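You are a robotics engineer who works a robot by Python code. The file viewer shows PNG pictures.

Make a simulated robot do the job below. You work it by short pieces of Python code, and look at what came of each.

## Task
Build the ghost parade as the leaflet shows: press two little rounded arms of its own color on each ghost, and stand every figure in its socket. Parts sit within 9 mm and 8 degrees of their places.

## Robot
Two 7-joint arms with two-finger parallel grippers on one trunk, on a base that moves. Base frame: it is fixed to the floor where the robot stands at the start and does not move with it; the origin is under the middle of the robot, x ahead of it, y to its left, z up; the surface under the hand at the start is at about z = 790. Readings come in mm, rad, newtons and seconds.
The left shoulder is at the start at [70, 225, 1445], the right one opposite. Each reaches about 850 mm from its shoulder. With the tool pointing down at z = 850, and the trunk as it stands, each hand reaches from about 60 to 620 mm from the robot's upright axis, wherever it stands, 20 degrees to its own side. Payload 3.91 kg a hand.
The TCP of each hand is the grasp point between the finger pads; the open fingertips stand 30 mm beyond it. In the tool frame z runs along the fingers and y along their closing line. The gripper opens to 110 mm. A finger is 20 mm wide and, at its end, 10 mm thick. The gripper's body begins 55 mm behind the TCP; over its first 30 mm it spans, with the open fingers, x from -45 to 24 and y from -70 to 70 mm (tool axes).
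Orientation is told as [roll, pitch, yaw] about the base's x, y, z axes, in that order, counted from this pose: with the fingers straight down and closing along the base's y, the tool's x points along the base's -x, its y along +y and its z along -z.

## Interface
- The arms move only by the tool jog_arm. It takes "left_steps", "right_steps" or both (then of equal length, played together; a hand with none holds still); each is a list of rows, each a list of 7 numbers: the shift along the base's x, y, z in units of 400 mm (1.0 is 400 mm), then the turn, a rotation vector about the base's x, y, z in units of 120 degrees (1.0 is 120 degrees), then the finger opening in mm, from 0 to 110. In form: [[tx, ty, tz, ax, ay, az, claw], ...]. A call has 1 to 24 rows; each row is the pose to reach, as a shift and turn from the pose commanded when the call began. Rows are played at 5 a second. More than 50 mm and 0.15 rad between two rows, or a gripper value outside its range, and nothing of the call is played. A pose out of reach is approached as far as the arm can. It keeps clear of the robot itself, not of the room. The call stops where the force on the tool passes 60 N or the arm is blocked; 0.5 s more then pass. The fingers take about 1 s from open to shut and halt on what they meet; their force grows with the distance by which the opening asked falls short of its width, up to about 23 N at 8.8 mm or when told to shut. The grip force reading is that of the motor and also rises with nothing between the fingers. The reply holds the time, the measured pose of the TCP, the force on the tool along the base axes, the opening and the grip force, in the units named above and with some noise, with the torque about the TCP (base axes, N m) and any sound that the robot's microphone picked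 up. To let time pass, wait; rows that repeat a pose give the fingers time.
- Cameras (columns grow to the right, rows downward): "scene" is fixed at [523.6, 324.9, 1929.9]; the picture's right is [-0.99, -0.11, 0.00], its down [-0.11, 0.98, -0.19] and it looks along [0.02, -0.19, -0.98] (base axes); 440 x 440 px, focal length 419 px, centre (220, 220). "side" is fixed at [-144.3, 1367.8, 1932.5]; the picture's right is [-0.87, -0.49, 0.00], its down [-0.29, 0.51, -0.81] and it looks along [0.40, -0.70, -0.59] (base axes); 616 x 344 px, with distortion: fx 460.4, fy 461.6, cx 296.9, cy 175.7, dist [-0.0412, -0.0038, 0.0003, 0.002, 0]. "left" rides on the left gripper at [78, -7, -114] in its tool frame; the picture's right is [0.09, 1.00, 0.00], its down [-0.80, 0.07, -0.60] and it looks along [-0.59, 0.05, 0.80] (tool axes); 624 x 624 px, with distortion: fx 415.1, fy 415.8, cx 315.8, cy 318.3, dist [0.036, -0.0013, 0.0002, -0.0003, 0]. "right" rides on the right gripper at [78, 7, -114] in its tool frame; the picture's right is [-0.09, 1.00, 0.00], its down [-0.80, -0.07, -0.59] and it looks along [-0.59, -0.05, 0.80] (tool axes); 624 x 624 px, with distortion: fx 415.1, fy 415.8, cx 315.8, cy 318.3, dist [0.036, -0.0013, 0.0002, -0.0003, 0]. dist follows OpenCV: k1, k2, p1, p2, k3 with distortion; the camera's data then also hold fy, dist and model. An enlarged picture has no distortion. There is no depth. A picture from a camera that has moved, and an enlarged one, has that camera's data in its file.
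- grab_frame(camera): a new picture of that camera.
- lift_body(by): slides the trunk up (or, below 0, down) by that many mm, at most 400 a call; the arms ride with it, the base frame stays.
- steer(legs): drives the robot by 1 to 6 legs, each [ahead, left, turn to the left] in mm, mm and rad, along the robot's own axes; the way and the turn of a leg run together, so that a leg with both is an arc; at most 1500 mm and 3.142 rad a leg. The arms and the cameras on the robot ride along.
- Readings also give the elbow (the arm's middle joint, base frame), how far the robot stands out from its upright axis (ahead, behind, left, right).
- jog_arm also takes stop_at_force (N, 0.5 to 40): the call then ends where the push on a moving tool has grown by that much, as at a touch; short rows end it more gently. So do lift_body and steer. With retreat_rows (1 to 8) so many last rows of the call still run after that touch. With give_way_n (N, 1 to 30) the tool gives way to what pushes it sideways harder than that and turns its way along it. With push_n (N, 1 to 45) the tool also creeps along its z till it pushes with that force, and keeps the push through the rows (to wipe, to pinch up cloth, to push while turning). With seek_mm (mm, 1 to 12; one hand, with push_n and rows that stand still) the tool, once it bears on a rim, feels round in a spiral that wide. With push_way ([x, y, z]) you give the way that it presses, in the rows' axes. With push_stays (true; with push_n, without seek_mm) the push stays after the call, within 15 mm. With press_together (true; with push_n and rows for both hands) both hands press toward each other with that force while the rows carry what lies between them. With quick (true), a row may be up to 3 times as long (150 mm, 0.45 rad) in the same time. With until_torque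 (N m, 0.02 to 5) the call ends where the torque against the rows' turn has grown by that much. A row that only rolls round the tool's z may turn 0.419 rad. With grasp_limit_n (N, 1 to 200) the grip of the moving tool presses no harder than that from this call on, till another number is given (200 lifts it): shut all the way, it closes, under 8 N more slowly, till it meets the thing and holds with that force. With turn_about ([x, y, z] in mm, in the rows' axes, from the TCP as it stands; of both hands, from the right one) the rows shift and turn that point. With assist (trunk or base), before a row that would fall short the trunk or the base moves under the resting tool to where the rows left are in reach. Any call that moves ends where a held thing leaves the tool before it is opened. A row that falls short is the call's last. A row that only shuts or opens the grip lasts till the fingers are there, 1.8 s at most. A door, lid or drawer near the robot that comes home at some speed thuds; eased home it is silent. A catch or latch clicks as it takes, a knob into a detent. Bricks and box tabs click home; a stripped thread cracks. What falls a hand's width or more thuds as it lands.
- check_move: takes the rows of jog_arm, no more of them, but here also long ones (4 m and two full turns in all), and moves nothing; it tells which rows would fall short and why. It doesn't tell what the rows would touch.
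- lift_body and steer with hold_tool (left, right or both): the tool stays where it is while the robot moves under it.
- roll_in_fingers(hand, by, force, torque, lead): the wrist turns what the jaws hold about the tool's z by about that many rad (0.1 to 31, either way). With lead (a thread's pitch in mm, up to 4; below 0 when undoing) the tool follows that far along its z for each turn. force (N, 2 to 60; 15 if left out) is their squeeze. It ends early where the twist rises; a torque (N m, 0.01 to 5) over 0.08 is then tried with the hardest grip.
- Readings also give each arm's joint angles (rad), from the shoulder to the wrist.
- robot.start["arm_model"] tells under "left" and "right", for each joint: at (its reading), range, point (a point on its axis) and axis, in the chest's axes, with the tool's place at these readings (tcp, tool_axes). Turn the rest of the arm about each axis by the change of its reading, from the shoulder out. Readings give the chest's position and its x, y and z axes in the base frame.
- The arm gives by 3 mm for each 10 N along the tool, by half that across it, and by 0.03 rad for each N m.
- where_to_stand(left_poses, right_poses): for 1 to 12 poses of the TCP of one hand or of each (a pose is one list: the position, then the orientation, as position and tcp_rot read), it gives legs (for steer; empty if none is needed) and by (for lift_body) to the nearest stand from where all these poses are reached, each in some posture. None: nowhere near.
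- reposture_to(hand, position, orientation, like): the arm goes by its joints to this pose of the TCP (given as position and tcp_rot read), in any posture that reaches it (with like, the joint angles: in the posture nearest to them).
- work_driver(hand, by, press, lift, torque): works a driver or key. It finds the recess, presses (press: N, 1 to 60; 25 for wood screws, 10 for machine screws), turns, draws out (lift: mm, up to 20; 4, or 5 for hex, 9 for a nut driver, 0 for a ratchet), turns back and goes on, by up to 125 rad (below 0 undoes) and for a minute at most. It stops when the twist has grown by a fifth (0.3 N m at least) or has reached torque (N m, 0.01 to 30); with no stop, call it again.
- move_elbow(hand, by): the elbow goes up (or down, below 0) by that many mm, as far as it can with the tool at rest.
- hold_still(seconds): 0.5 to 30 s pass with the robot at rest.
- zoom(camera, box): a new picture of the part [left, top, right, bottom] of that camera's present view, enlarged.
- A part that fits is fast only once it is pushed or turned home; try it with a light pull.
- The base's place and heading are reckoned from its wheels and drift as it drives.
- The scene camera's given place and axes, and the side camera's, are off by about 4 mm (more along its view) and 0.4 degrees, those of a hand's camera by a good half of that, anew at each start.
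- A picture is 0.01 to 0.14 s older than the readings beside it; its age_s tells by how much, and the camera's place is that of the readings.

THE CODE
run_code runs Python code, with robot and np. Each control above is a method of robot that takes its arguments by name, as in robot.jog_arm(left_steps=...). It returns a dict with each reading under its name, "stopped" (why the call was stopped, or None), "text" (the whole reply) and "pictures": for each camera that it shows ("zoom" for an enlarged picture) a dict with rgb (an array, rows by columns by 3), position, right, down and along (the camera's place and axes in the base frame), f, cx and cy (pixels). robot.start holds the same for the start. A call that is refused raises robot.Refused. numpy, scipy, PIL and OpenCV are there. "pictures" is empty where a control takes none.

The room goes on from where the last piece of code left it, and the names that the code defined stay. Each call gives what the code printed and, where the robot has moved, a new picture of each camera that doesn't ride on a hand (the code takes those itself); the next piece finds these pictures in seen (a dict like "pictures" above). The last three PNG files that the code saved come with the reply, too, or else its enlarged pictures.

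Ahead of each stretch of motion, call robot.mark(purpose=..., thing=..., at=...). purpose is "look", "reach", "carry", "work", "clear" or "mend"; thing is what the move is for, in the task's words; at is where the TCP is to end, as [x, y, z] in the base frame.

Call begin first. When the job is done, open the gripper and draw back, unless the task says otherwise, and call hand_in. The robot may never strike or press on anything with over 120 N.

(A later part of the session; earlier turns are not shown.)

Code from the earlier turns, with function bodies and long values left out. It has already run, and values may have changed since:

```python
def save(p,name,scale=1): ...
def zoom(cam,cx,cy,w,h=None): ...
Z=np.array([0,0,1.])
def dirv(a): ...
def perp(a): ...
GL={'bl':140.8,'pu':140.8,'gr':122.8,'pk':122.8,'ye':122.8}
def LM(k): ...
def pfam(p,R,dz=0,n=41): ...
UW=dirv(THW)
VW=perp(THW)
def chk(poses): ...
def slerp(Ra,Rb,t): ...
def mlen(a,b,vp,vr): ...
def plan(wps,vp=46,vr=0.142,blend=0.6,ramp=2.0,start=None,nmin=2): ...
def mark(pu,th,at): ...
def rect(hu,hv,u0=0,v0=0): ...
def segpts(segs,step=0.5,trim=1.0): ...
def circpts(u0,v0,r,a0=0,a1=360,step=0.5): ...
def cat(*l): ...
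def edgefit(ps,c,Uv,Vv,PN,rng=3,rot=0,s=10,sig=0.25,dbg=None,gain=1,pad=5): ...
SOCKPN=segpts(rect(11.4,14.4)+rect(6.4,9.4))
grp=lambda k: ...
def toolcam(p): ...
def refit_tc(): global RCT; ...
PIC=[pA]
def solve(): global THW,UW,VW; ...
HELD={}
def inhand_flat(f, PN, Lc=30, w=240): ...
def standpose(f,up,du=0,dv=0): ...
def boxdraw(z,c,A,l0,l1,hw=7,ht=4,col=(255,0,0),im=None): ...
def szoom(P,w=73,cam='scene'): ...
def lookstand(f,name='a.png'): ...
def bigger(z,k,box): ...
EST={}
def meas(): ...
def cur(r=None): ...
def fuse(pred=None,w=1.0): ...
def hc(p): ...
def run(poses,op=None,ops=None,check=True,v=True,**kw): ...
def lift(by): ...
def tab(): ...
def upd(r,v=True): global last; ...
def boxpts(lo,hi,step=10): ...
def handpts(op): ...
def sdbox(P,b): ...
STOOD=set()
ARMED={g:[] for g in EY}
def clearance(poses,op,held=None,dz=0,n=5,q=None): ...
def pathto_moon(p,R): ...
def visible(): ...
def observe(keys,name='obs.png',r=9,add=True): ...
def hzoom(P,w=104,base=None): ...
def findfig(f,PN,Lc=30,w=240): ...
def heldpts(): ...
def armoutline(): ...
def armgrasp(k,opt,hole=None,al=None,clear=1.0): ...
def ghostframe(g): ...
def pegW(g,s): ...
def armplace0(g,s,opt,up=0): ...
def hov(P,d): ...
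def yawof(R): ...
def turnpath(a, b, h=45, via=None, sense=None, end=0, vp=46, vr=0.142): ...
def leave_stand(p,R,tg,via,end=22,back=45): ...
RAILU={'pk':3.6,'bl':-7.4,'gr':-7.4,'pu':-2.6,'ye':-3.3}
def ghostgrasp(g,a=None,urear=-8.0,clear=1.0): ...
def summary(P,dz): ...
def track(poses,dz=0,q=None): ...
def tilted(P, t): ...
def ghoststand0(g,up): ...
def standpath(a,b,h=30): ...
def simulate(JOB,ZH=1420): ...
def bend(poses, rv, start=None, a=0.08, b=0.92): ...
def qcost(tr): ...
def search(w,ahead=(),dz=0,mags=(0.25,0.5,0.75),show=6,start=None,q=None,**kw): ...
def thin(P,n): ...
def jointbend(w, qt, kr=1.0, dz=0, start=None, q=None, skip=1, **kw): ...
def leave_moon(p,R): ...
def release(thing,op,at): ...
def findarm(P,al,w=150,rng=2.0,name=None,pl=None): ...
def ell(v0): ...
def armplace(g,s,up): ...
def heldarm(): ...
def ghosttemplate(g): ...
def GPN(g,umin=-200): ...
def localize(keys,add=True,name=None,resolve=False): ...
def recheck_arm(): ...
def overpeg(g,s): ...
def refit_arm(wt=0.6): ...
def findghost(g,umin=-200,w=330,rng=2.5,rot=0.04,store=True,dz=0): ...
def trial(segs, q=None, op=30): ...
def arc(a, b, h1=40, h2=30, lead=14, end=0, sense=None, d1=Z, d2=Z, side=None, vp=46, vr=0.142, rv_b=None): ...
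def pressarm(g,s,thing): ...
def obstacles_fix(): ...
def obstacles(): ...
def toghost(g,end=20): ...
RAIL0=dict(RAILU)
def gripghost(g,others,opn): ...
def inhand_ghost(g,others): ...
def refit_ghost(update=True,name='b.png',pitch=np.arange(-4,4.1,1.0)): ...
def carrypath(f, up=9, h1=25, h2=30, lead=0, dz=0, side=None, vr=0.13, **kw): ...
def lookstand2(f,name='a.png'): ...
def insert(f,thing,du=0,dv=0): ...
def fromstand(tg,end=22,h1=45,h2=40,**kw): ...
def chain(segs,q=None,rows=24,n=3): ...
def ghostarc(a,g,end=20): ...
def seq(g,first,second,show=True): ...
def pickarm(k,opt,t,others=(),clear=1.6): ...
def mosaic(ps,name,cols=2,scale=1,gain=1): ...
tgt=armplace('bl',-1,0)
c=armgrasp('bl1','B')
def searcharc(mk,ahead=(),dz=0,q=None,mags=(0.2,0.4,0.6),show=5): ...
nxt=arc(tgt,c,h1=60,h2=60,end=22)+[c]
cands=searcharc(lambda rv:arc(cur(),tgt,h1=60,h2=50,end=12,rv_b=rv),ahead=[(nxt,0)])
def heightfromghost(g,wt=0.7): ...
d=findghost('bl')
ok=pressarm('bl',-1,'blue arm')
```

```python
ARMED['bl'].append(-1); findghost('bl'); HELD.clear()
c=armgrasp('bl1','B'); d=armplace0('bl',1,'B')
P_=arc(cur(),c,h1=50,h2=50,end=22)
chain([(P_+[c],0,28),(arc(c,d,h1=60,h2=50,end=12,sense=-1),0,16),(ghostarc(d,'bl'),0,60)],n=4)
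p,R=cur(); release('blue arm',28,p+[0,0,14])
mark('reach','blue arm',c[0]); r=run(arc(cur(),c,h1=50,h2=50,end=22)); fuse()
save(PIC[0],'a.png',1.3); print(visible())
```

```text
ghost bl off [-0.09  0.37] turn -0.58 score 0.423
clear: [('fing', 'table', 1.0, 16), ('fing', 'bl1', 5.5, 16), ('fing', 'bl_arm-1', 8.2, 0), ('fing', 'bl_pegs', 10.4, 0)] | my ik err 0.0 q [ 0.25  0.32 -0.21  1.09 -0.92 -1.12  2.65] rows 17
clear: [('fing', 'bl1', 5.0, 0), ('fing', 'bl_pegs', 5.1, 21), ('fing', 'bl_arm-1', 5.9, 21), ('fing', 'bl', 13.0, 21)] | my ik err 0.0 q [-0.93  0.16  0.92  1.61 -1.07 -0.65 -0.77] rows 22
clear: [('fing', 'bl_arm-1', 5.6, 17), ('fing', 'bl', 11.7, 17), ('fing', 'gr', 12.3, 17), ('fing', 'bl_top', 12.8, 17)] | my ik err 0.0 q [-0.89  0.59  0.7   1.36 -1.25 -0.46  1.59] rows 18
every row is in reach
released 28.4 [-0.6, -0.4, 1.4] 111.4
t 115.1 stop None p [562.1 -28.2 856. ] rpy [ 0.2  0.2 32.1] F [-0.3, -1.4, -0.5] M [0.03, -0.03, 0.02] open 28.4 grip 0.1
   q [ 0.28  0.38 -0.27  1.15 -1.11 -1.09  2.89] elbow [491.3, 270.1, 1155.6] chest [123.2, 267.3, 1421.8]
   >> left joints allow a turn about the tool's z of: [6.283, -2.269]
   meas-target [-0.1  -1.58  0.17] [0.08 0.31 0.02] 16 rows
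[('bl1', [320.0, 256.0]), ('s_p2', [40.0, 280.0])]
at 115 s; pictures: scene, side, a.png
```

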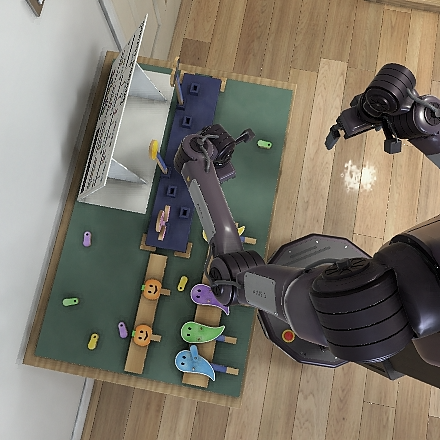

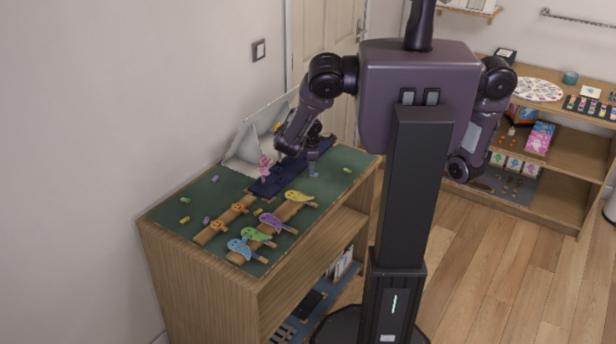

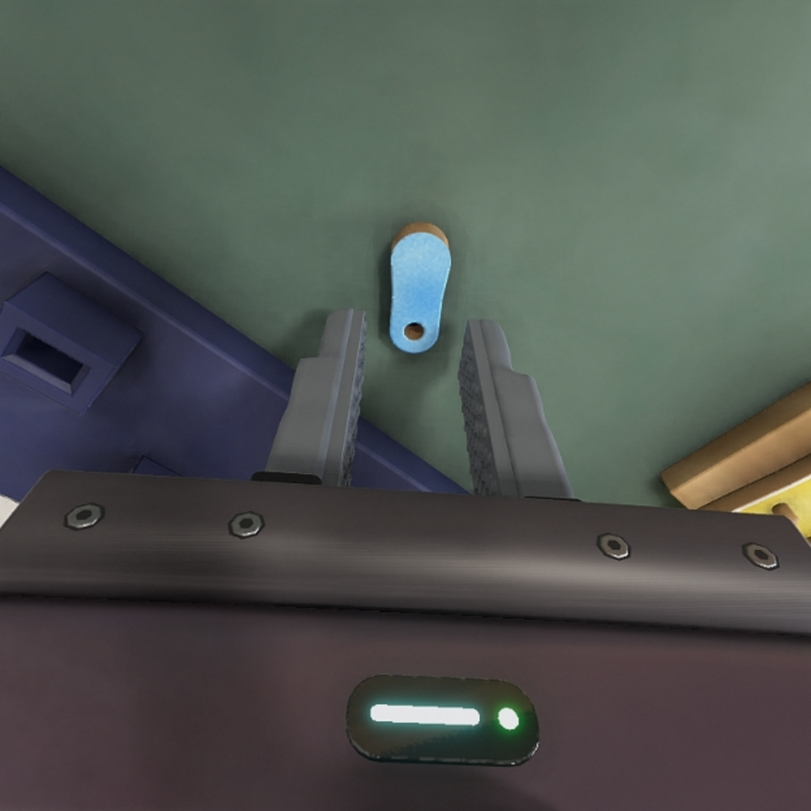

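```python
localize(['bl1','s_p2'],name='obs.png')
pickarm('bl1','B',0)
tgt=armplace('bl',1,0)
P_=arc(cur(),tgt,h1=60,h2=50,end=12.5,sense=-1)
gg=ghostgrasp('bl'); sp=ghoststand0('bl',9)
chain([(P_+[tgt],0,16),(ghostarc(tgt,'bl')+[gg],0,60),(plan(standpath(gg,sp),start=gg),0,52)],n=5)
```

```text
bl1 off [-0.26 -0.84  0.  ] area 31.0
s_p2 off [ 0.67 -0.82  0.  ] area 18.6
localize [ 0.31  0.81 -0.49] [ 0.09  0.02 -0.12] rms 1.02
arm off [ 0.13 -0.12] turn 0.1 score 0.496
from [ 0.07 -0.64 21.08]
t 116.9 stop None p [562.  -26.  833.3] rpy [-0.3  0.1 32.5] F [0.0, -0.9, -0.5] M [0.03, 0.02, -0.01] open 15.3 grip 22.9
   q [ 0.24  0.34 -0.23  1.12 -0.95 -1.1   2.71] elbow [474.1, 274.8, 1153.8] chest [123.6, 267.0, 1421.7]
   >> left joints allow a turn about the tool's z of: [6.283, -2.094]
   meas-target [-0.24  0.54 -0.19] [-0.28 -0.09  0.32] 6 rows
arm off [-0.35 -0.01] turn 0.64 score 0.413
hole top in tool [-1.68 -0.01 21.52] dir [ 1.   -0.01  0.  ]
clear: [('fing', 'bl_pegs', 0.6, 23), ('fing', 'bl', 1.5, 23), ('fing', 'bl_stem', 1.5, 23), ('fing', 'bl_tail', 1.5, 23), ('fing', 'bl_arm-1', 4.7, 23)] | my ik err 0.0 q [-0.88  0.15  0.93  1.56 -1.05 -0.67 -0.85] rows 24
clear: [('fing', 'rail1', 1.7, 18), ('fing', 'bl_arm-1', 2.2, 18), ('fing', 'bl', 4.0, 18), ('fing', 'gr', 6.2, 18), ('fing', 'bl_top', 9.0, 18)] | my ik err 0.0 q [-0.86  0.59  0.64  1.3  -1.19 -0.45  1.54] rows 19
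clear: [('fing', 'bl_arm-1', 1.2, 0), ('fing', 'bl', 1.6, 0), ('fing', 'bl_top', 2.4, 0), ('fing', 'gr', 7.7, 0), ('fing', 'rail1', 11.6, 0)] | my ik err 0.0 q [-0.16  0.03 -0.27  1.51  1.23 -0.13  0.21] rows 14
every row is in reach
at 117 s; pictures: scene, side, obs.png, b.png
```

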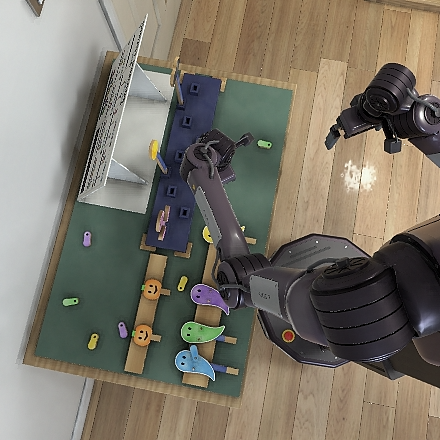

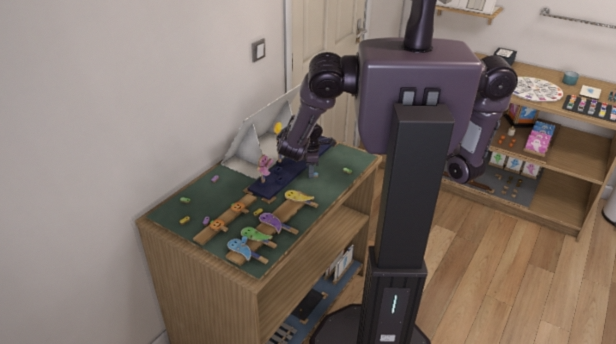

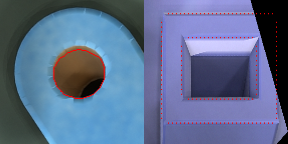

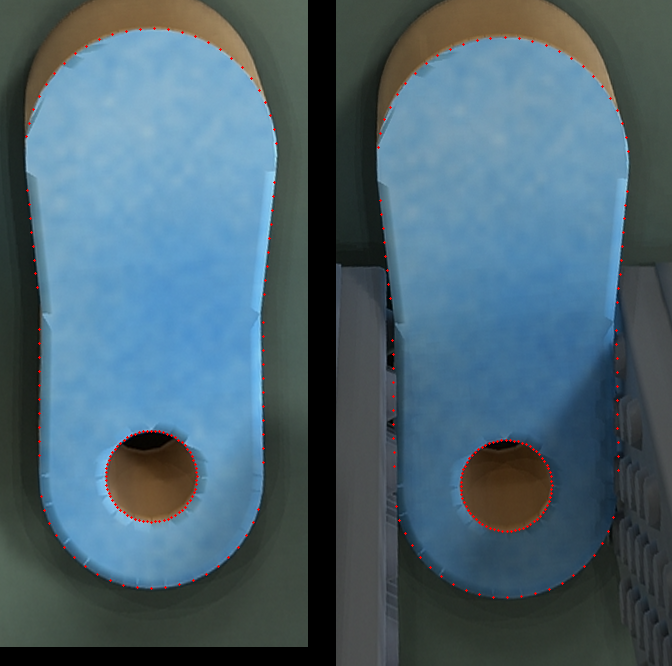

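```python
mark('carry','blue arm',tgt[0]); r=run(P_)
def checksockets(keys):
    out={}
    for k in keys:
        z=szoom(LM('s_'+k)); Q,x,s_=edgefit([z],LM('s_'+k),UW,VW,SOCKPN,rng=1.5,sig=0.3,pad=2); print(k,x[:2],round(s_,2),end='; '); out[k]=x[:2]
    print(); return out
checksockets(['bl','ye','p2','pu','gr','p1'])
save(PIC[0],'a.png',1.3); print(visible())
```

```text
t 122.2 stop None p [574.9 489.7 866.2] rpy [  -0.4   -0.2 -121.9] F [0.5, -0.3, -0.1] M [-0.02, 0.0, 0.02] open 15.3 grip 23.3
   q [-0.94  0.18  0.91  1.61 -1.07 -0.64 -0.76] elbow [311.6, 546.0, 1240.2] chest [123.2, 270.9, 1421.7]
   >> left joints allow a turn about the tool's z of: [2.443, -3.491]
   meas-target [-0.68 -1.13  0.65] [ 0.    0.39 -0.19] 23 rows
bl [0.25 0.35] 0.22; ye [0.55 0.35] 0.22; p2 [-0.05 -0.15] 0.21; pu [ 0.25 -0.15] 0.23; gr [ 0.15 -0.15] 0.21; p1 [ 0.05 -0.05] 0.21; 
[('eblL', [389.0, 239.0]), ('eblR', [398.0, 270.0]), ('egrL', [427.0, 359.0])]
at 122 s; pictures: scene, side, a.png
```

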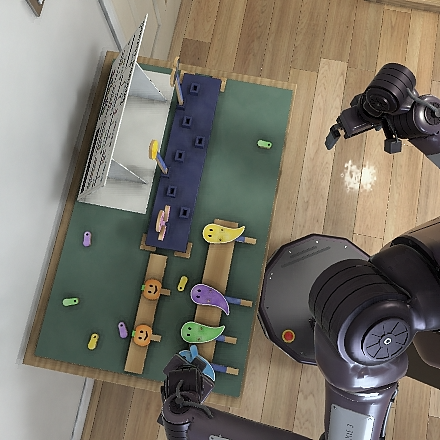

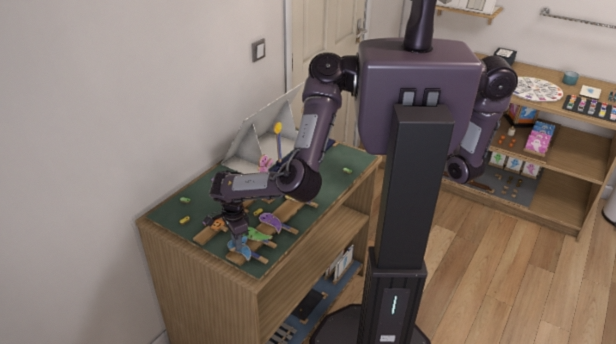

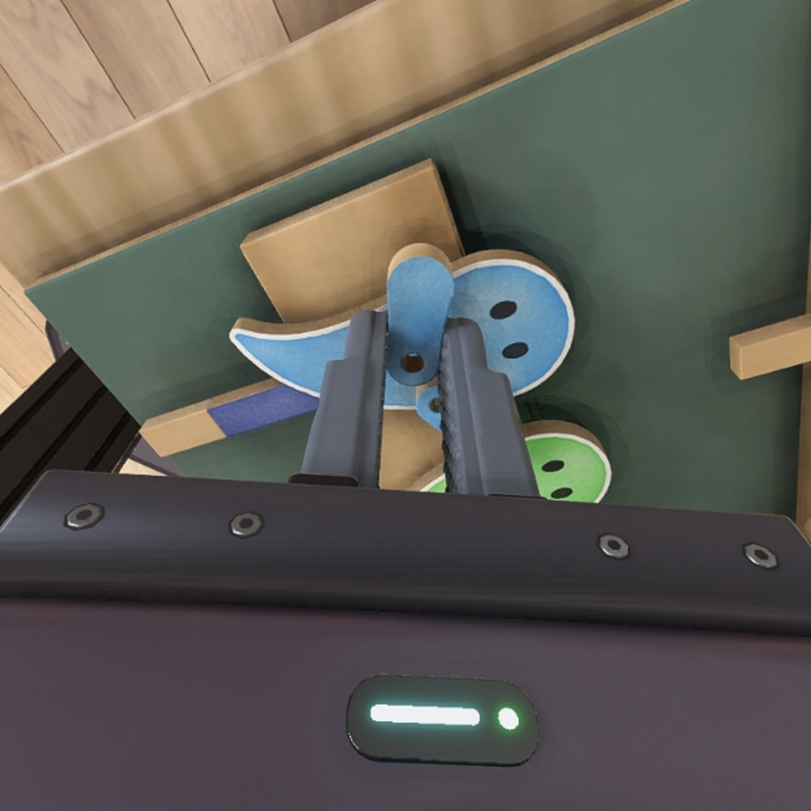

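```python
localize(['egrL'],add=True); heightfromghost('bl')
d=findghost('bl'); zr=refit_arm(); save({'rgb':d},'b.png')
ok=pressarm('bl',1,'blue arm'); print('snap',ok)
save(hzoom(pegW('bl',1)[0],260),'a.png',1.3)
```

```text
egrL off [-0.45  0.49  0.  ] area 43.0
localize [ 0.44 -0.26  0.21] [-0.01 -0.01  0.01] rms 0.09
height from outline -0.28 [0.34 0.37 0.38 0.34 0.31]
ghost bl off [-0.08 -0.04] turn -0.03 score 0.379
in hand: depth 0.16 shift [ 0.04  0.06 -0.07] score 0.346 e [-1.58 -0.08 21.43]
hole bottom from peg foot [-0.11 -0.92 13.08] angle err -0.16 tilt [0.27 0.  ]
t 125.0 stop stopped in row 12 (left hand): the force on the tool changed by as much as was asked; the commanded pose now lies on the row's line, as far along as the tool got p [576.2 490.1 853.2] rpy [  -0.2    0.1 -121.4] F [0.9, -0.1, -0.8] M [0.02, 0.0, 0.02] open 15.3 grip 23.2
   q [-0.93  0.18  0.88  1.57 -1.02 -0.63 -0.79] elbow [310.7, 541.7, 1238.0] chest [123.5, 271.0, 1421.6]
   >> left joints allow a turn about the tool's z of: [2.443, -2.967]
   >> heard: snap
   >> stopped in row 12 (left hand): the force on the tool changed by as much as was asked; the commanded pose now lies on the row's line, as far along as the tool got
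   meas-target [ 0.33 -0.03  5.79] [0.08 0.07 0.2 ] 12 rows
hole bottom from peg foot [ 0.29  0.01 -0.21] angle err 0.2 tilt [ 0.07 -0.08]
snap True
at 125 s; pictures: scene, side, b.png, a.png
```

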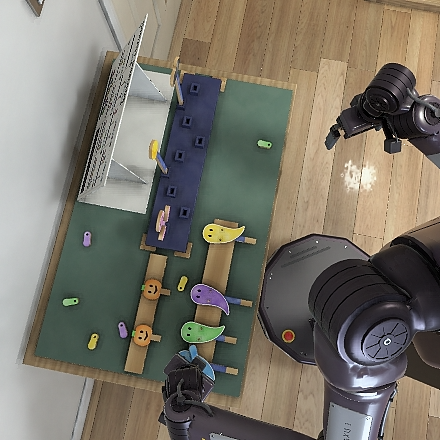

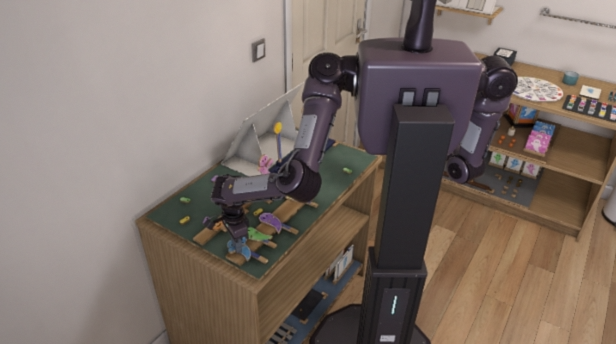

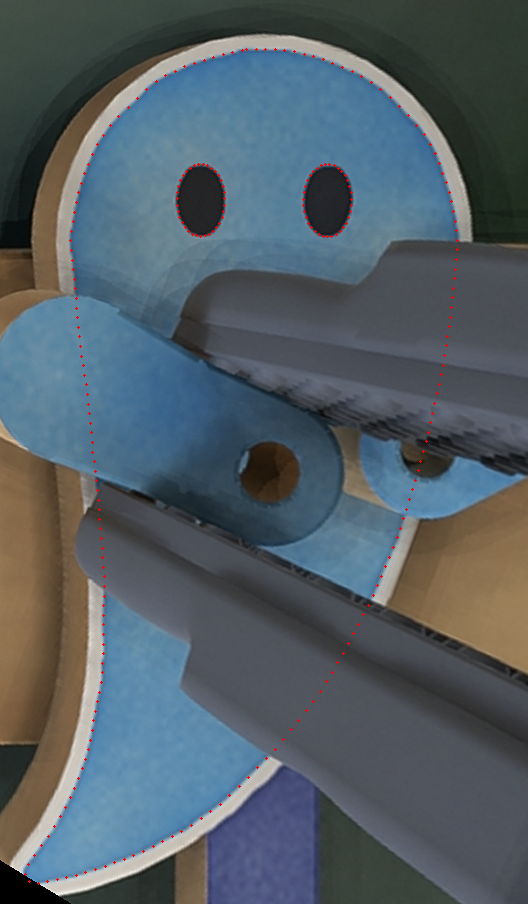

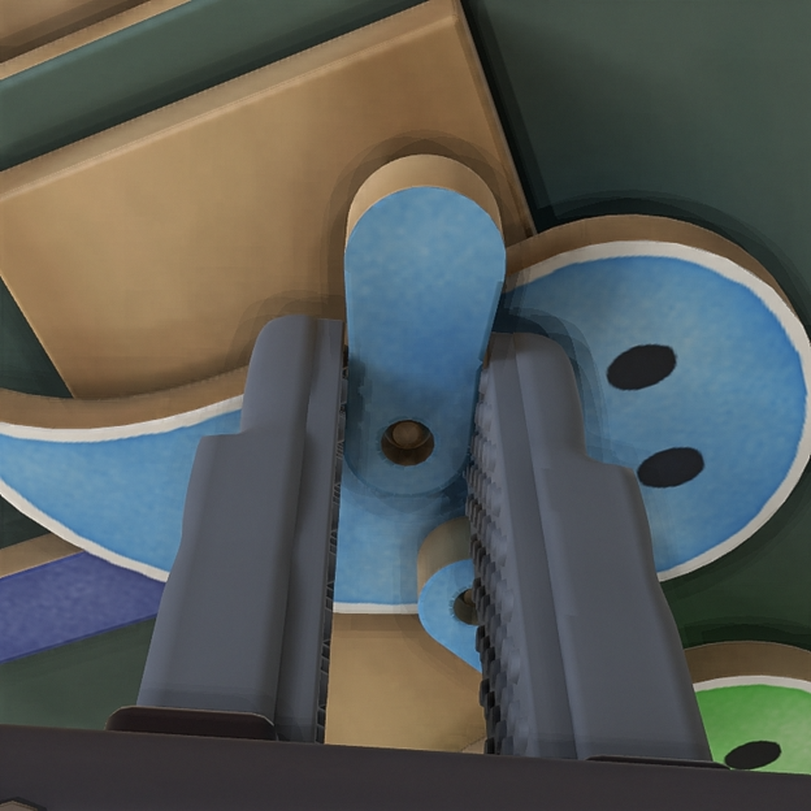

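```python
ARMED['bl'].append(1); findghost('bl'); HELD.clear()
p,R=cur(); gg=ghostgrasp('bl'); release('blue arm',26,p+[0,0,14])
mark('reach','blue ghost',gg[0]); P_=toghost('bl'); clearance(P_[1:],61)
r=run(P_,ops=[26]+[61]*(len(P_)-1))
save(PIC[0],'a.png',1.3); print(visible())
```

```text
ghost bl off [0.57 0.22] turn 0.3 score 0.367
released 26.5 [0.6, 0.5, 0.7] 125.8
clear: [('fing', 'bl_arm1', 5.7, 16), ('fing', 'bl_arm-1', 5.7, 16), ('fing', 'bl', 11.9, 16), ('fing', 'gr', 12.4, 16), ('fing', 'bl_top', 13.1, 16)] | my ik err 0.0 q [-0.89  0.6   0.69  1.35 -1.25 -0.45  1.6 ] rows 17
t 129.8 stop None p [616.2 473.6 861.8] rpy [ 0. 12. -6.] F [-0.2, 0.8, -0.3] M [-0.01, 0.01, 0.02] open 61.3 grip 0.1
   q [-0.78  0.47  0.84  1.32 -1.35 -0.63  1.48] elbow [407.9, 533.4, 1228.4] chest [123.0, 270.7, 1423.3]
   >> left joints allow a turn about the tool's z of: [4.887, -1.571]
   meas-target [ 2.    1.38 -1.07] [ 0.02  0.02 -0.08] 18 rows
[('eblL', [334.0, 244.0]), ('eblR', [296.0, 241.0]), ('egrL', [156.0, 231.0]), ('egrR', [115.0, 228.0])]
at 130 s; pictures: scene, side, a.png
```

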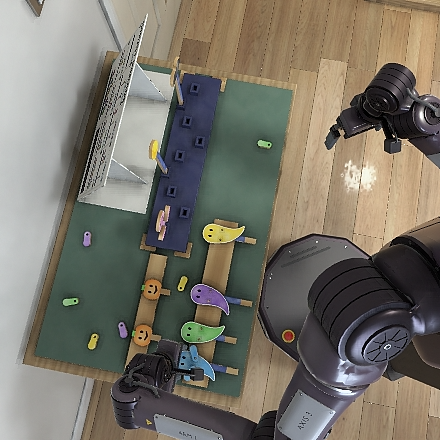

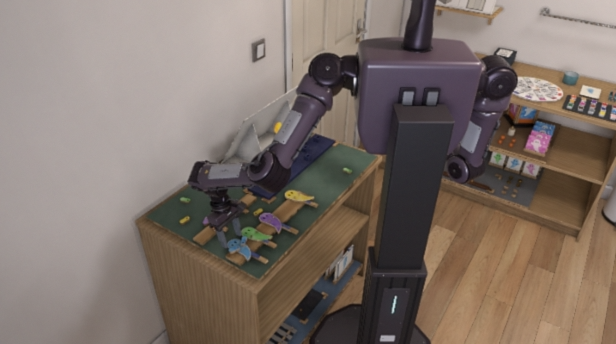

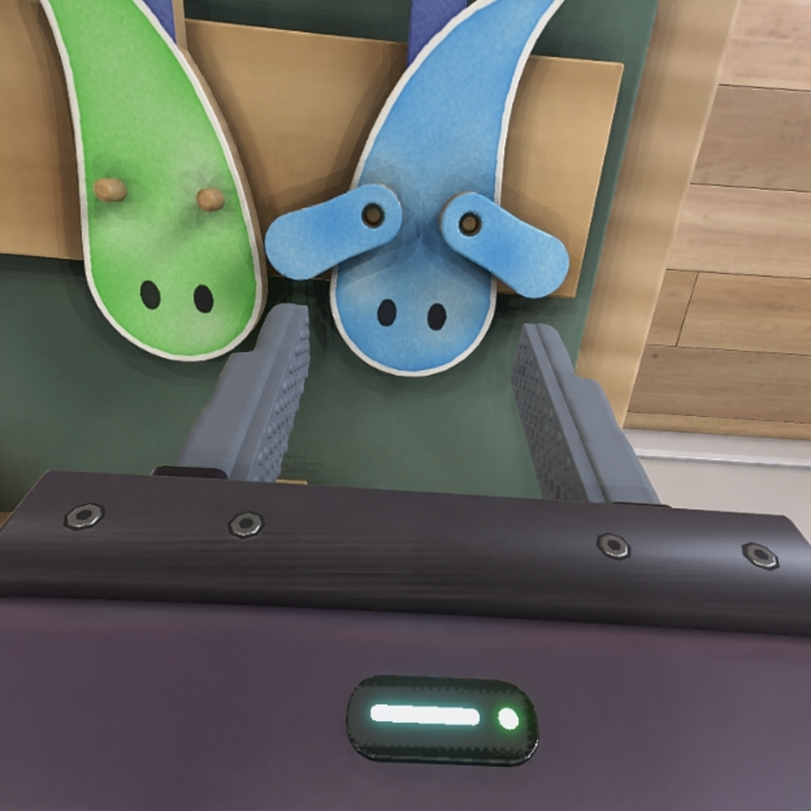

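```python
def gripghost(g,others,opn):
    if others: localize(others,add=True)
    heightfromghost(g); findghost(g)
    c,hd=ghostframe(g); RAILU[g]=RAIL0[g]-(c-(LM('e'+g+'L')+LM('e'+g+'R'))/2)@UW
    gg=ghostgrasp(g); print('rail edge',round(RAILU[g],1),'from',cur()[0]-gg[0])
    P_=plan([(gg[0]-12*gg[1][:,2],gg[1]),gg],vp=8,ramp=1.5,blend=0.3); clearance(P_,opn,n=6)
    r=run(P_,stop_at_force=6)
    if r['stopped']: print('STOPPED on the way down'); return False
    r=run([cur()],op=0,check=False); return True
def inhand_ghost(g,others):
    if others: localize(others,add=False)
    heightfromghost(g); d=findghost(g); c,hd=ghostframe(g); h=dirv(hd); pt,Rt=cur()
    HELD.clear(); HELD.update(f=g,e=Rt.T@(c-GL[g]*h-4*Z-pt),A=Rt.T@np.c_[h,np.cross(Z,h),Z],ref=zoom('left',315,165,330),Lc=30)
    print('tab end in tool',HELD['e'],'h',HELD['A'][:,0]); save({'rgb':d},'b.png')
if gripghost('bl',['egrL','egrR'],61):
    inhand_ghost('bl',['egrL','egrR'])
    for side in([0,0,0],[-40,0,0],[-70,0,0]):
        P_=carrypath('bl',h1=50,h2=30,lead=10,side=side); clearance(P_,50,heldpts(),n=7); chk(P_+[standpose('bl',-22)])
```

```text
egrL off [-0.37  0.39  0.  ] area 42.7
egrR off [-0.37  0.46  0.  ] area 42.4
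localize [ 0.3  -0.31  0.24] [-0.01 -0.    0.01] rms 0.11
height from outline 0.31 [0.34 0.37 0.4  0.39 0.37]
ghost bl off [ 0.04 -0.05] turn 0.03 score 0.398
rail edge -7.8 from [ 5.81  0.28 19.36]
clear: [('fing', 'rail1', 1.6, 4), ('fing', 'bl_arm-1', 2.1, 3), ('fing', 'bl_arm1', 2.1, 3), ('fing', 'bl', 4.5, 2), ('fing', 'gr', 5.9, 3), ('fing', 'table', 9.4, 4)] | my ik err 0.0 q [-0.85  0.59  0.64  1.29 -1.19 -0.45  1.55] rows 5
t 131.2 stop None p [608.7 471.4 843.1] rpy [-0.1 12.  -6.1] F [0.3, -0.3, -0.5] M [-0.02, 0.0, -0.01] open 61.3 grip 0.0
   q [-0.79  0.49  0.76  1.29 -1.26 -0.58  1.46] elbow [410.3, 533.3, 1231.8] chest [124.1, 270.1, 1422.2]
   >> left joints allow a turn about the tool's z of: [5.061, -5.585]
   meas-target [-0.38 -0.13  0.51] [-0.08  0.04 -0.17] 5 rows
t 132.5 stop None p [610.2 472.2 844.5] rpy [-0.1 12.3 -6. ] F [-0.4, -0.2, 2.6] M [0.0, 0.0, 0.0] open 50.6 grip 23.1
   q [-0.79  0.5   0.75  1.28 -1.27 -0.58  1.46] elbow [412.0, 534.1, 1230.3] chest [123.7, 270.1, 1422.3]
   >> left joints allow a turn about the tool's z of: [5.061, -5.585]
   meas-target [0.14 0.17 1.24] [ 0.03  0.25 -0.09] 1 rows
egrL off [0.03 0.58 0.  ] area 43.4
egrR off [0.07 0.53 0.  ] area 43.2
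localize [-0.08 -0.49  0.12] [-0.  0. -0.] rms 0.18
height from outline -0.66 [0.36 0.38 0.37 0.33 0.32]
ghost bl off [ 0.13 -0.74] turn -0.57 score 0.381
tab end in tool [138.58   0.94  55.37] h [-0.98 -0.01 -0.21]
clear: [('held', 'pk_arms', -4.7, 13), ('held', 'pk', 5.2, 13), ('held', 'pk_stem', 7.0, 12), ('held', 'gr_tail', 8.2, 0), ('held', 's_bl', 9.0, 15), ('held', 'rail1', 9.1, 0), ('held', 'gr', 9.2, 0)] | my ik err 8.6 q [-0.15  0.05 -0.29  1.5   1.25 -0.15  0.23] rows 16
every row is in reach
clear: [('held', 'pk_arms', -0.6, 13), ('held', 'gr_tail', 8.2, 0), ('held', 's_bl', 9.0, 15), ('held', 'rail1', 9.0, 0), ('held', 'gr', 9.1, 0), ('fing', 'rail1', 10.2, 0), ('fing', 'gr', 10.7, 0)] | my ik err 0.0 q [-0.15  0.03 -0.27  1.51  1.24 -0.13  0.22] rows 16
every row is in reach
clear: [('held', 'pk_arms', 4.9, 13), ('held', 'gr_tail', 8.2, 0), ('held', 's_bl', 9.0, 15), ('held', 'rail1', 9.1, 0), ('held', 'gr', 9.2, 0), ('fing', 'rail1', 10.3, 0), ('fing', 'gr', 10.7, 0)] | my ik err 0.0 q [-0.15  0.03 -0.27  1.51  1.23 -0.13  0.22] rows 16
every row is in reach
at 133 s; pictures: scene, side, b.png
```

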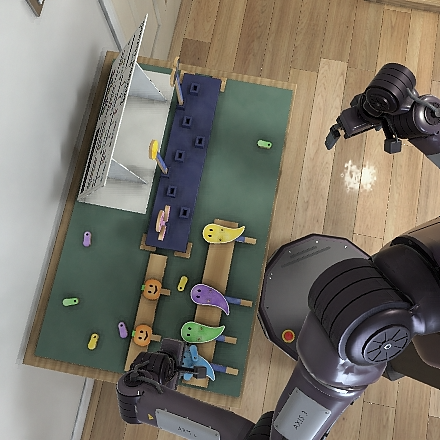

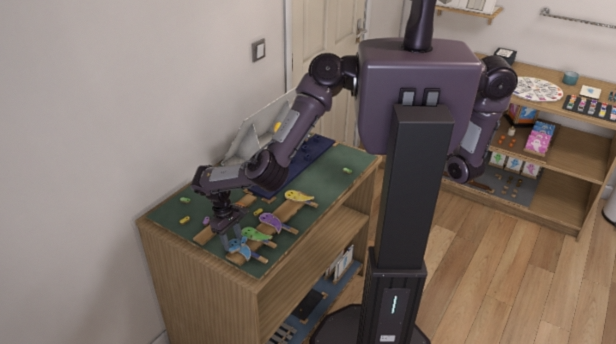

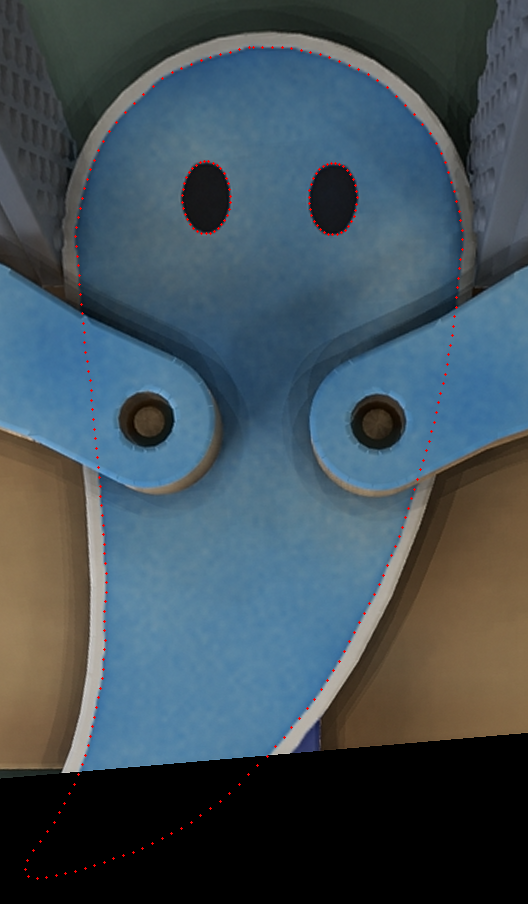

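```python
def carry2(f,up=9,front=60,hz=24,vias=(),tf=0.97,dz=0,vr=0.135,lift0=22):
    # waypoints are given for the tab's end; the figure is upright before it enters the row from the front
    p,R=cur(); ps,Rs=standpose(f,up+dz); e=HELD['e']; s=LM('s_'+f)+dz*Z; e0=p+R@e
    pts_=[e0+lift0*Z]+[np.array(v,float) for v in vias]+[s-front*UW+hz*Z]
    d=np.r_[0,np.cumsum(np.linalg.norm(np.diff(pts_,axis=0),axis=1))]; d=d/d[-1]*tf; w=[]
    for i in range(len(pts_)-1):
        for t in np.linspace(0,1,5)[(1 if i else 0):]:
            Rq=slerp(R,Rs,d[i]+t*(d[i+1]-d[i])); w.append((pts_[i]+t*(pts_[i+1]-pts_[i])-Rq@e,Rq))
    w+=[(s-8*UW+(hz-3)*Z-Rs@e,Rs),(ps,Rs)]
    return [(p+5*Z,R)]+plan(w,start=(p+5*Z,R),blend=0.45,vp=40,vr=vr)
for front,via in((65,[[530,200,875]]),(80,[[520,180,875]])):
    P_=carry2('bl',front=front,vias=via); clearance(P_[1:],50,heldpts(),n=8); chk(P_+[standpose('bl',-22)])
```

```text
clear: [('held', 'gr_tail', 7.5, 0), ('held', 's_bl', 9.0, 15), ('fing', 'gr', 9.1, 0), ('held', 'gr_pegs', 10.1, 0), ('held', 'gr', 12.9, 0), ('fing', 'gr_top', 13.1, 0), ('held', 'rail1', 13.3, 0), ('fing', 'rail1', 15.3, 0)] | my ik err 0.2 q [-0.16  0.03 -0.27  1.51  1.23 -0.13  0.22] rows 16
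every row is in reach
clear: [('held', 'gr_tail', 7.4, 0), ('fing', 'gr', 9.0, 0), ('held', 's_bl', 9.0, 16), ('held', 'gr_pegs', 10.0, 0), ('held', 'gr', 12.9, 0), ('held', 'rail1', 13.0, 0), ('fing', 'gr_top', 13.2, 0), ('fing', 'rail1', 14.9, 0)] | my ik err 0.0 q [-0.16  0.03 -0.27  1.51  1.23 -0.13  0.22] rows 17
every row is in reach
at 133 s; pictures: scene, side
```

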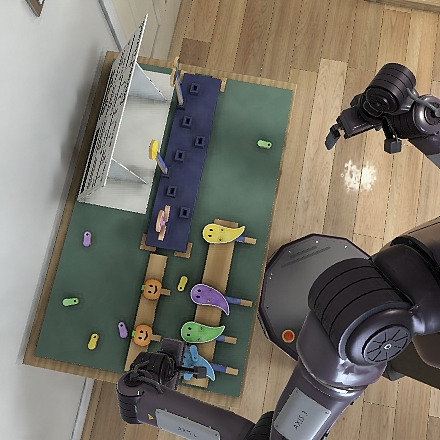

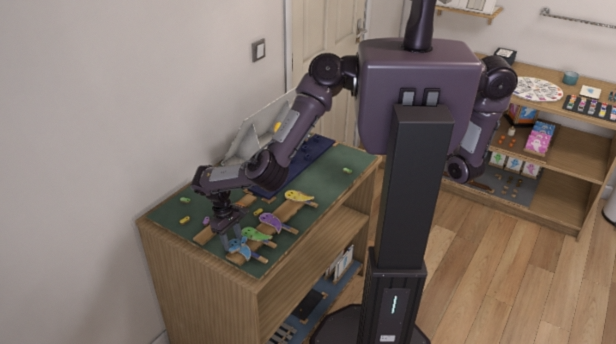

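```python
def dense(P,k=3):
    out=[P[0]]
    for a,b in zip(P[:-1],P[1:]): out+=[(a[0]+t*(b[0]-a[0]),slerp(a[1],b[1],t)) for t in np.arange(1,k+1)/k]
    return out
def standing_clear(P,op,held=None,dz=0):
    O={k:b for k,b in obstacles().items() if k.split('_')[0] in STOOD or k in('leaflet','wall','prop0','prop1')}; Fp,Bp=handpts(op); X=np.vstack([Fp,Bp]+([held] if held is not None else [])); res={}
    for i,(p,R) in enumerate(dense(P)):
        Y=X@R.T+p
        for k,b in O.items():
            d=sdbox(Y,b).min()
            if d<res.get(k,(1e9,))[0]: res[k]=(round(float(d),1),round(i/3,1))
    print('standing:',sorted(res.items(),key=lambda t:t[1][0])[:5]); return min(v[0] for v in res.values())
def carry2(f,up=9,front=70,hz=24,vias=(),tf=0.97,dz=0,vr=0.135,lift0=36):
    p,R=cur(); ps,Rs=standpose(f,up+dz); e=HELD['e']; s=LM('s_'+f)+dz*Z; e0=p+R@e
    pts_=[e0+lift0*Z]+[np.array(v,float) for v in vias]+[s-front*UW+hz*Z]
    d=np.r_[0,np.cumsum(np.linalg.norm(np.diff(pts_,axis=0),axis=1))]; d=d/d[-1]*tf; w=[]
    for i in range(len(pts_)-1):
        for t in np.linspace(0,1,5)[(1 if i else 0):]:
            Rq=slerp(R,Rs,d[i]+t*(d[i+1]-d[i])); w.append((pts_[i]+t*(pts_[i+1]-pts_[i])-Rq@e,Rq))
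    w+=[(s-8*UW+(hz-3)*Z-Rs@e,Rs),(ps,Rs)]
    return [(p+4*Z,R),(p+14*Z,R)]+plan(w,start=(p+14*Z,R),blend=0.45,vp=40,vr=vr)
P_=carry2('bl',front=80,vias=[[520,180,875]]); clearance(P_[2:],50,heldpts(),n=5); m=standing_clear(P_+[standpose('bl',-20)],50,heldpts())
if m>8:
    mark('carry','blue ghost',standpose('bl',-20)[0]); r=run(P_); refit_ghost(); lookstand2('bl')
```

```text
clear: [('held', 's_bl', 9.0, 16), ('fing', 'moon', 15.6, 16), ('held', 'gr_tail', 15.9, 0), ('fing', 'gr', 16.4, 0), ('held', 'gr_pegs', 17.6, 0)] | my ik err 0.0 q [-0.16  0.03 -0.27  1.51  1.23 -0.13  0.22] rows 17
standing: [('pk_arms', (13.5, 19.0)), ('moon', (15.6, 18.0)), ('moon_stem', (18.4, 19.0)), ('pk', (27.5, 19.0)), ('pk_stem', (50.5, 19.0))]
t 137.9 stop None p [655.2  38.6 995.4] rpy [ -1.3 -77.8  -4.2] F [0.0, -0.5, 0.1] M [0.01, 0.01, 0.0] open 50.6 grip 22.4
   q [-0.18 -0.06 -0.18  1.54  1.16 -0.05  0.15] elbow [318.4, 331.5, 1126.9] chest [121.6, 267.1, 1422.8]
   >> left joints allow a turn about the tool's z of: [3.316, -0.698]
   meas-target [-1.71 -1.91  0.3 ] [0.18 0.14 0.19] 19 rows
pitch scores [0.33 0.36 0.4  0.42 0.42 0.41 0.39 0.37 0.35] best -0.19 shift [-0.03 -0.02 -0.  ]
tab (u,v,z) [-1.34 -1.1   9.16] lean [ 0.11 -0.11]
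at 138 s; pictures: scene, side, b.png, a.png
```

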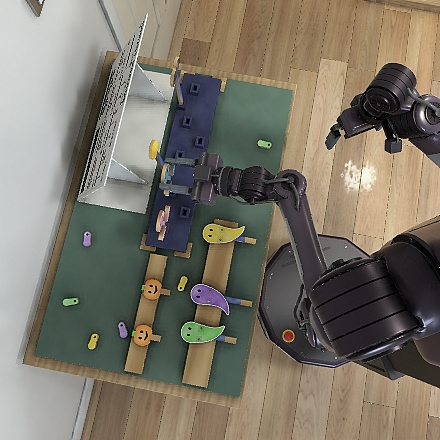

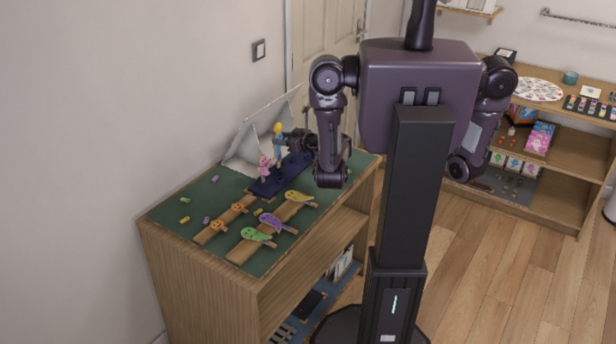

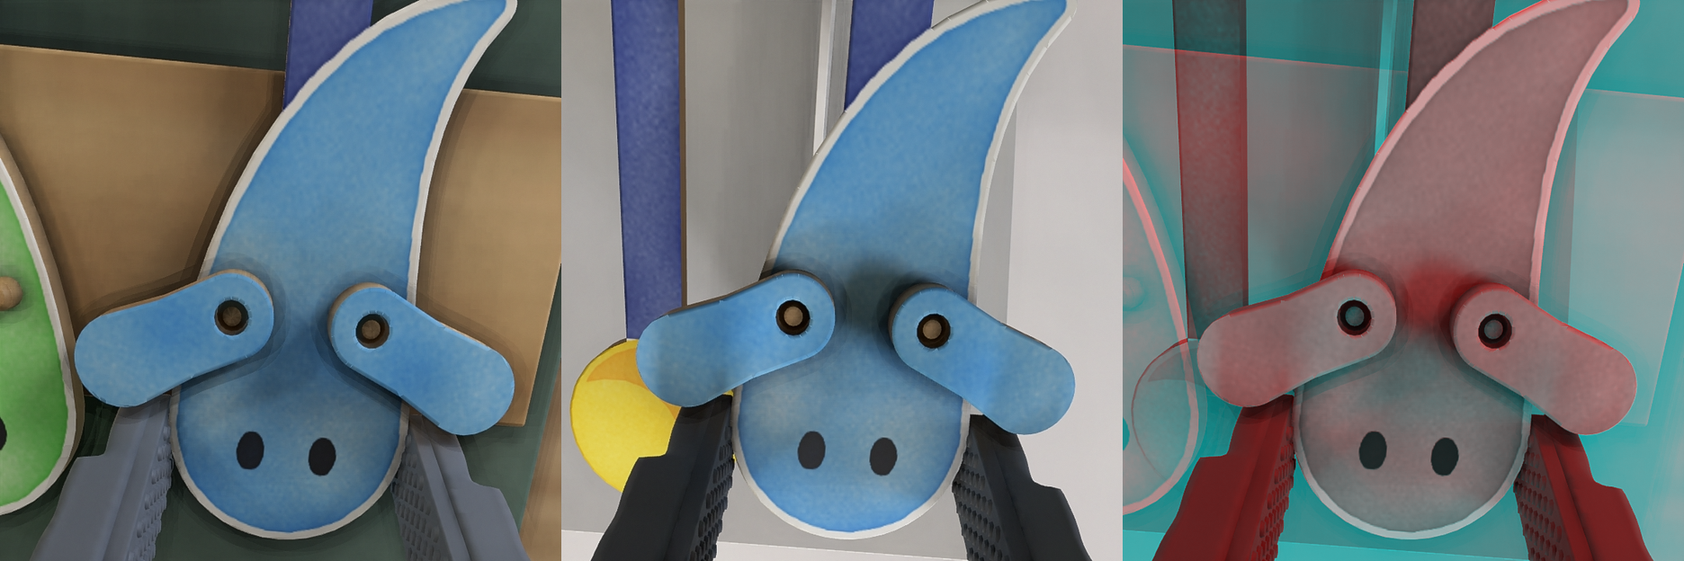

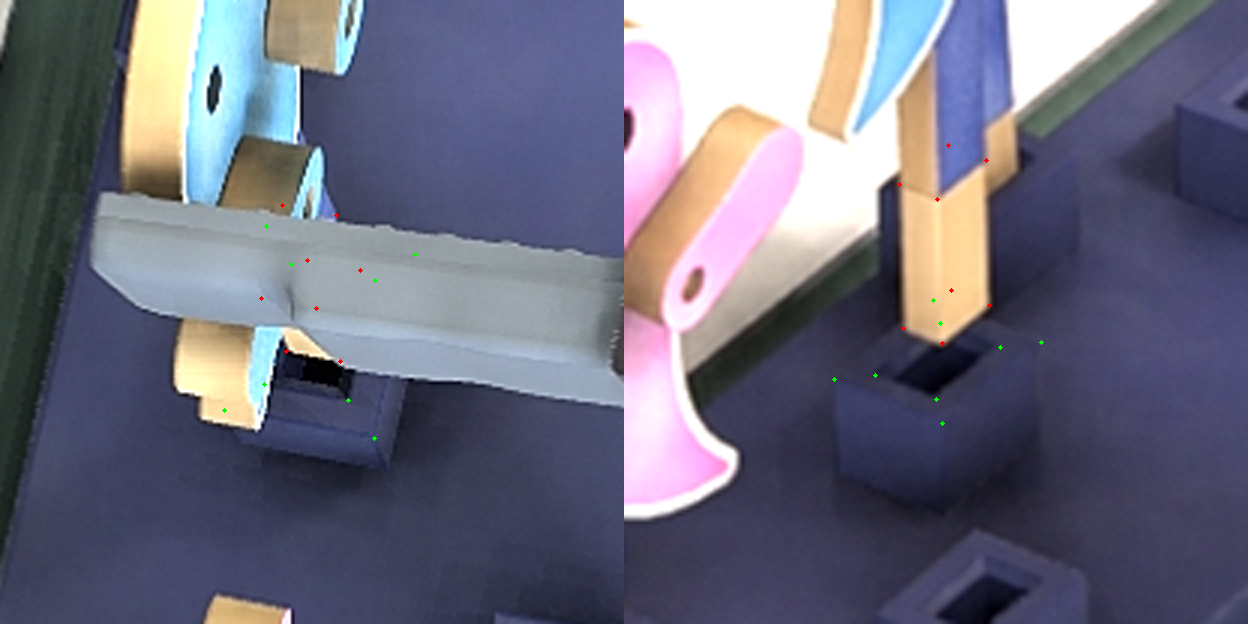

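```python
o=insert('bl','blue ghost'); lookstand2('bl')
if o[2]<-17.5:
    STOOD.add('bl'); Hs=dict(HELD); HELD.clear()
    for first,second in((('ye2','A',-1,None),('ye1','B',1,None)),(('ye1','B',1,None),('ye2','A',-1,None)),(('ye2','A',-1,None),('ye1','A',1,None))):
        sq=seq('ye',first,second); chain(sq)
```

```text
tab (u,v,z) [-1.34 -1.1   9.16] lean [ 0.11 -0.11]
t 140.6 stop stopped in row 11 (left hand): the force on the tool changed by as much as was asked; the commanded pose now lies on the row's line, as far along as the tool got p [656.4  43.1 966.7] rpy [ -3.4 -78.4  -2.1] F [0.3, -0.2, 2.3] M [-0.04, -0.13, 0.01] open 50.6 grip 22.5
   q [-0.16 -0.07 -0.15  1.42  1.13  0.01  0.25] elbow [319.3, 324.6, 1122.3] chest [121.9, 267.3, 1422.7]
   >> left joints allow a turn about the tool's z of: [3.316, -0.524]
   >> stopped in row 11 (left hand): the force on the tool changed by as much as was asked; the commanded pose now lies on the row's line, as far along as the tool got
   meas-target [-0.09  0.77  7.92] [-0.25 -0.52  0.26] 12 rows
tab (u,v,z) [  1.24   0.36 -19.33] lean [-0.55  0.2 ]
tab (u,v,z) [  1.24   0.36 -19.33] lean [-0.55  0.2 ]
== ('ye2', 'A', -1, None) ('ye1', 'B', 1, None)
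clear: [('fing', 'pu_top', 0.2, 19), ('fing', 'pu_stem', 1.0, 19), ('fing', 'table', 1.0, 19)] | my ik err 0.0 q [-0.64  0.95  0.01  1.53 -0.83 -0.46  0.37] rows 20
clear: [('fing', 'ye2', 5.0, 0), ('fing', 'ye_pegs', 5.1, 8), ('fing', 'p2_stem', 8.0, 0)] | my ik err 0.0 q [-0.19  0.72 -0.24  1.66 -1.14 -0.87  1.34] rows 9
clear: [('fing', 'table', 1.0, 13), ('fing', 'ye1', 5.5, 13), ('fing', 'ye_pegs', 9.4, 0)] | my ik err 0.0 q [ 0.33  0.98 -1.28  0.17 -0.71  0.59  0.28] rows 14
clear: [('link', 'wall', -5.5, 2), ('fing', 'ye1', 5.0, 0), ('fing', 'ye_pegs', 5.1, 12)] | my ik err 1951.2 q [-0.04  1.05 -0.66  1.74 -0.94 -0.62  0.69] rows 13
clear: [('fing', 'ye', 12.2, 17), ('fing', 'ye_top', 12.7, 17), ('fing', 'ye_tail', 15.0, 0)] | my ik err 0.0 q [ 0.09  0.95 -0.55  1.44 -1.19 -0.39  2.56] rows 18
every row is in reach
== ('ye1', 'B', 1, None) ('ye2', 'A', -1, None)
clear: [('fing', 'pk_arms', -6.7, 6), ('fing', 'pk', -5.9, 6), ('fing', 'pk_stem', -4.3, 6)] | my ik err 0.0 q [ 0.33  0.99 -1.27  0.2  -0.7   0.59  0.29] rows 19
clear: [('fing', 'ye1', 5.0, 0), ('fing', 'ye_pegs', 5.1, 12), ('fing', 'ye', 13.0, 12)] | my ik err 1737.8 q [-1.15  2.57  0.05  1.92 -0.1  -0.26  1.59] rows 13
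clear: [('fing', 'pu_top', 0.9, 8), ('fing', 'pu_stem', 1.0, 8), ('fing', 'table', 1.0, 8)] | my ik err 303.7 q [-1.15  1.99  0.    1.73 -0.07 -0.13  1.24] rows 9
clear: [('fing', 'ye2', 5.0, 0), ('fing', 'ye_pegs', 5.1, 8), ('fing', 'p2_stem', 8.0, 0)] | my ik err 277.8 q [-1.15  2.57  0.11  1.88 -0.16 -0.21  2.51] rows 9
clear: [('fing', 'ye', 12.2, 11), ('fing', 'ye_top', 12.7, 11), ('fing', 'ye_tail', 15.0, 0)] | my ik err 350.0 q [-1.15  2.2   0.35  1.75 -0.41  0.05  3.  ] rows 12
every row is in reach
== ('ye2', 'A', -1, None) ('ye1', 'A', 1, None)
clear: [('fing', 'pu_top', 0.2, 19), ('fing', 'pu_stem', 1.0, 19), ('fing', 'table', 1.0, 19)] | my ik err 0.0 q [-0.64  0.95  0.01  1.53 -0.83 -0.46  0.37] rows 20
clear: [('fing', 'ye2', 5.0, 0), ('fing', 'ye_pegs', 5.1, 8), ('fing', 'p2_stem', 8.0, 0)] | my ik err 0.0 q [-0.19  0.72 -0.24  1.66 -1.14 -0.87  1.34] rows 9
clear: [('fing', 'table', 1.0, 22), ('fing', 'ye1', 5.5, 22), ('fing', 'ye_pegs', 9.4, 0)] | my ik err 0.0 q [ 0.16  0.92  0.72  0.03 -0.7  -0.72  1.97] rows 23
clear: [('fing', 'ye1', 5.0, 0), ('fing', 'ye_pegs', 5.1, 12), ('fing', 'ye', 13.0, 12)] | my ik err 32.8 q [-0.39  0.09  0.39  1.74 -0.94 -1.3   2.71] rows 13
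clear: [('fing', 'ye', 12.2, 11), ('fing', 'ye_top', 12.7, 11), ('fing', 'ye_tail', 15.0, 0)] | my ik err 0.0 q [ 0.01 -0.09  0.82  1.44 -1.21 -1.61  1.39] rows 12
left hand would fall short: row 18 (row 18: joint 5, 7 at its end (1 is at the shoulder); short by 33.0 mm and 0.035 rad; another posture of the arm reaches the last pose; with assist the robot looks for a place from which the rows are in reach)
at 141 s; pictures: scene, side, a.png
```

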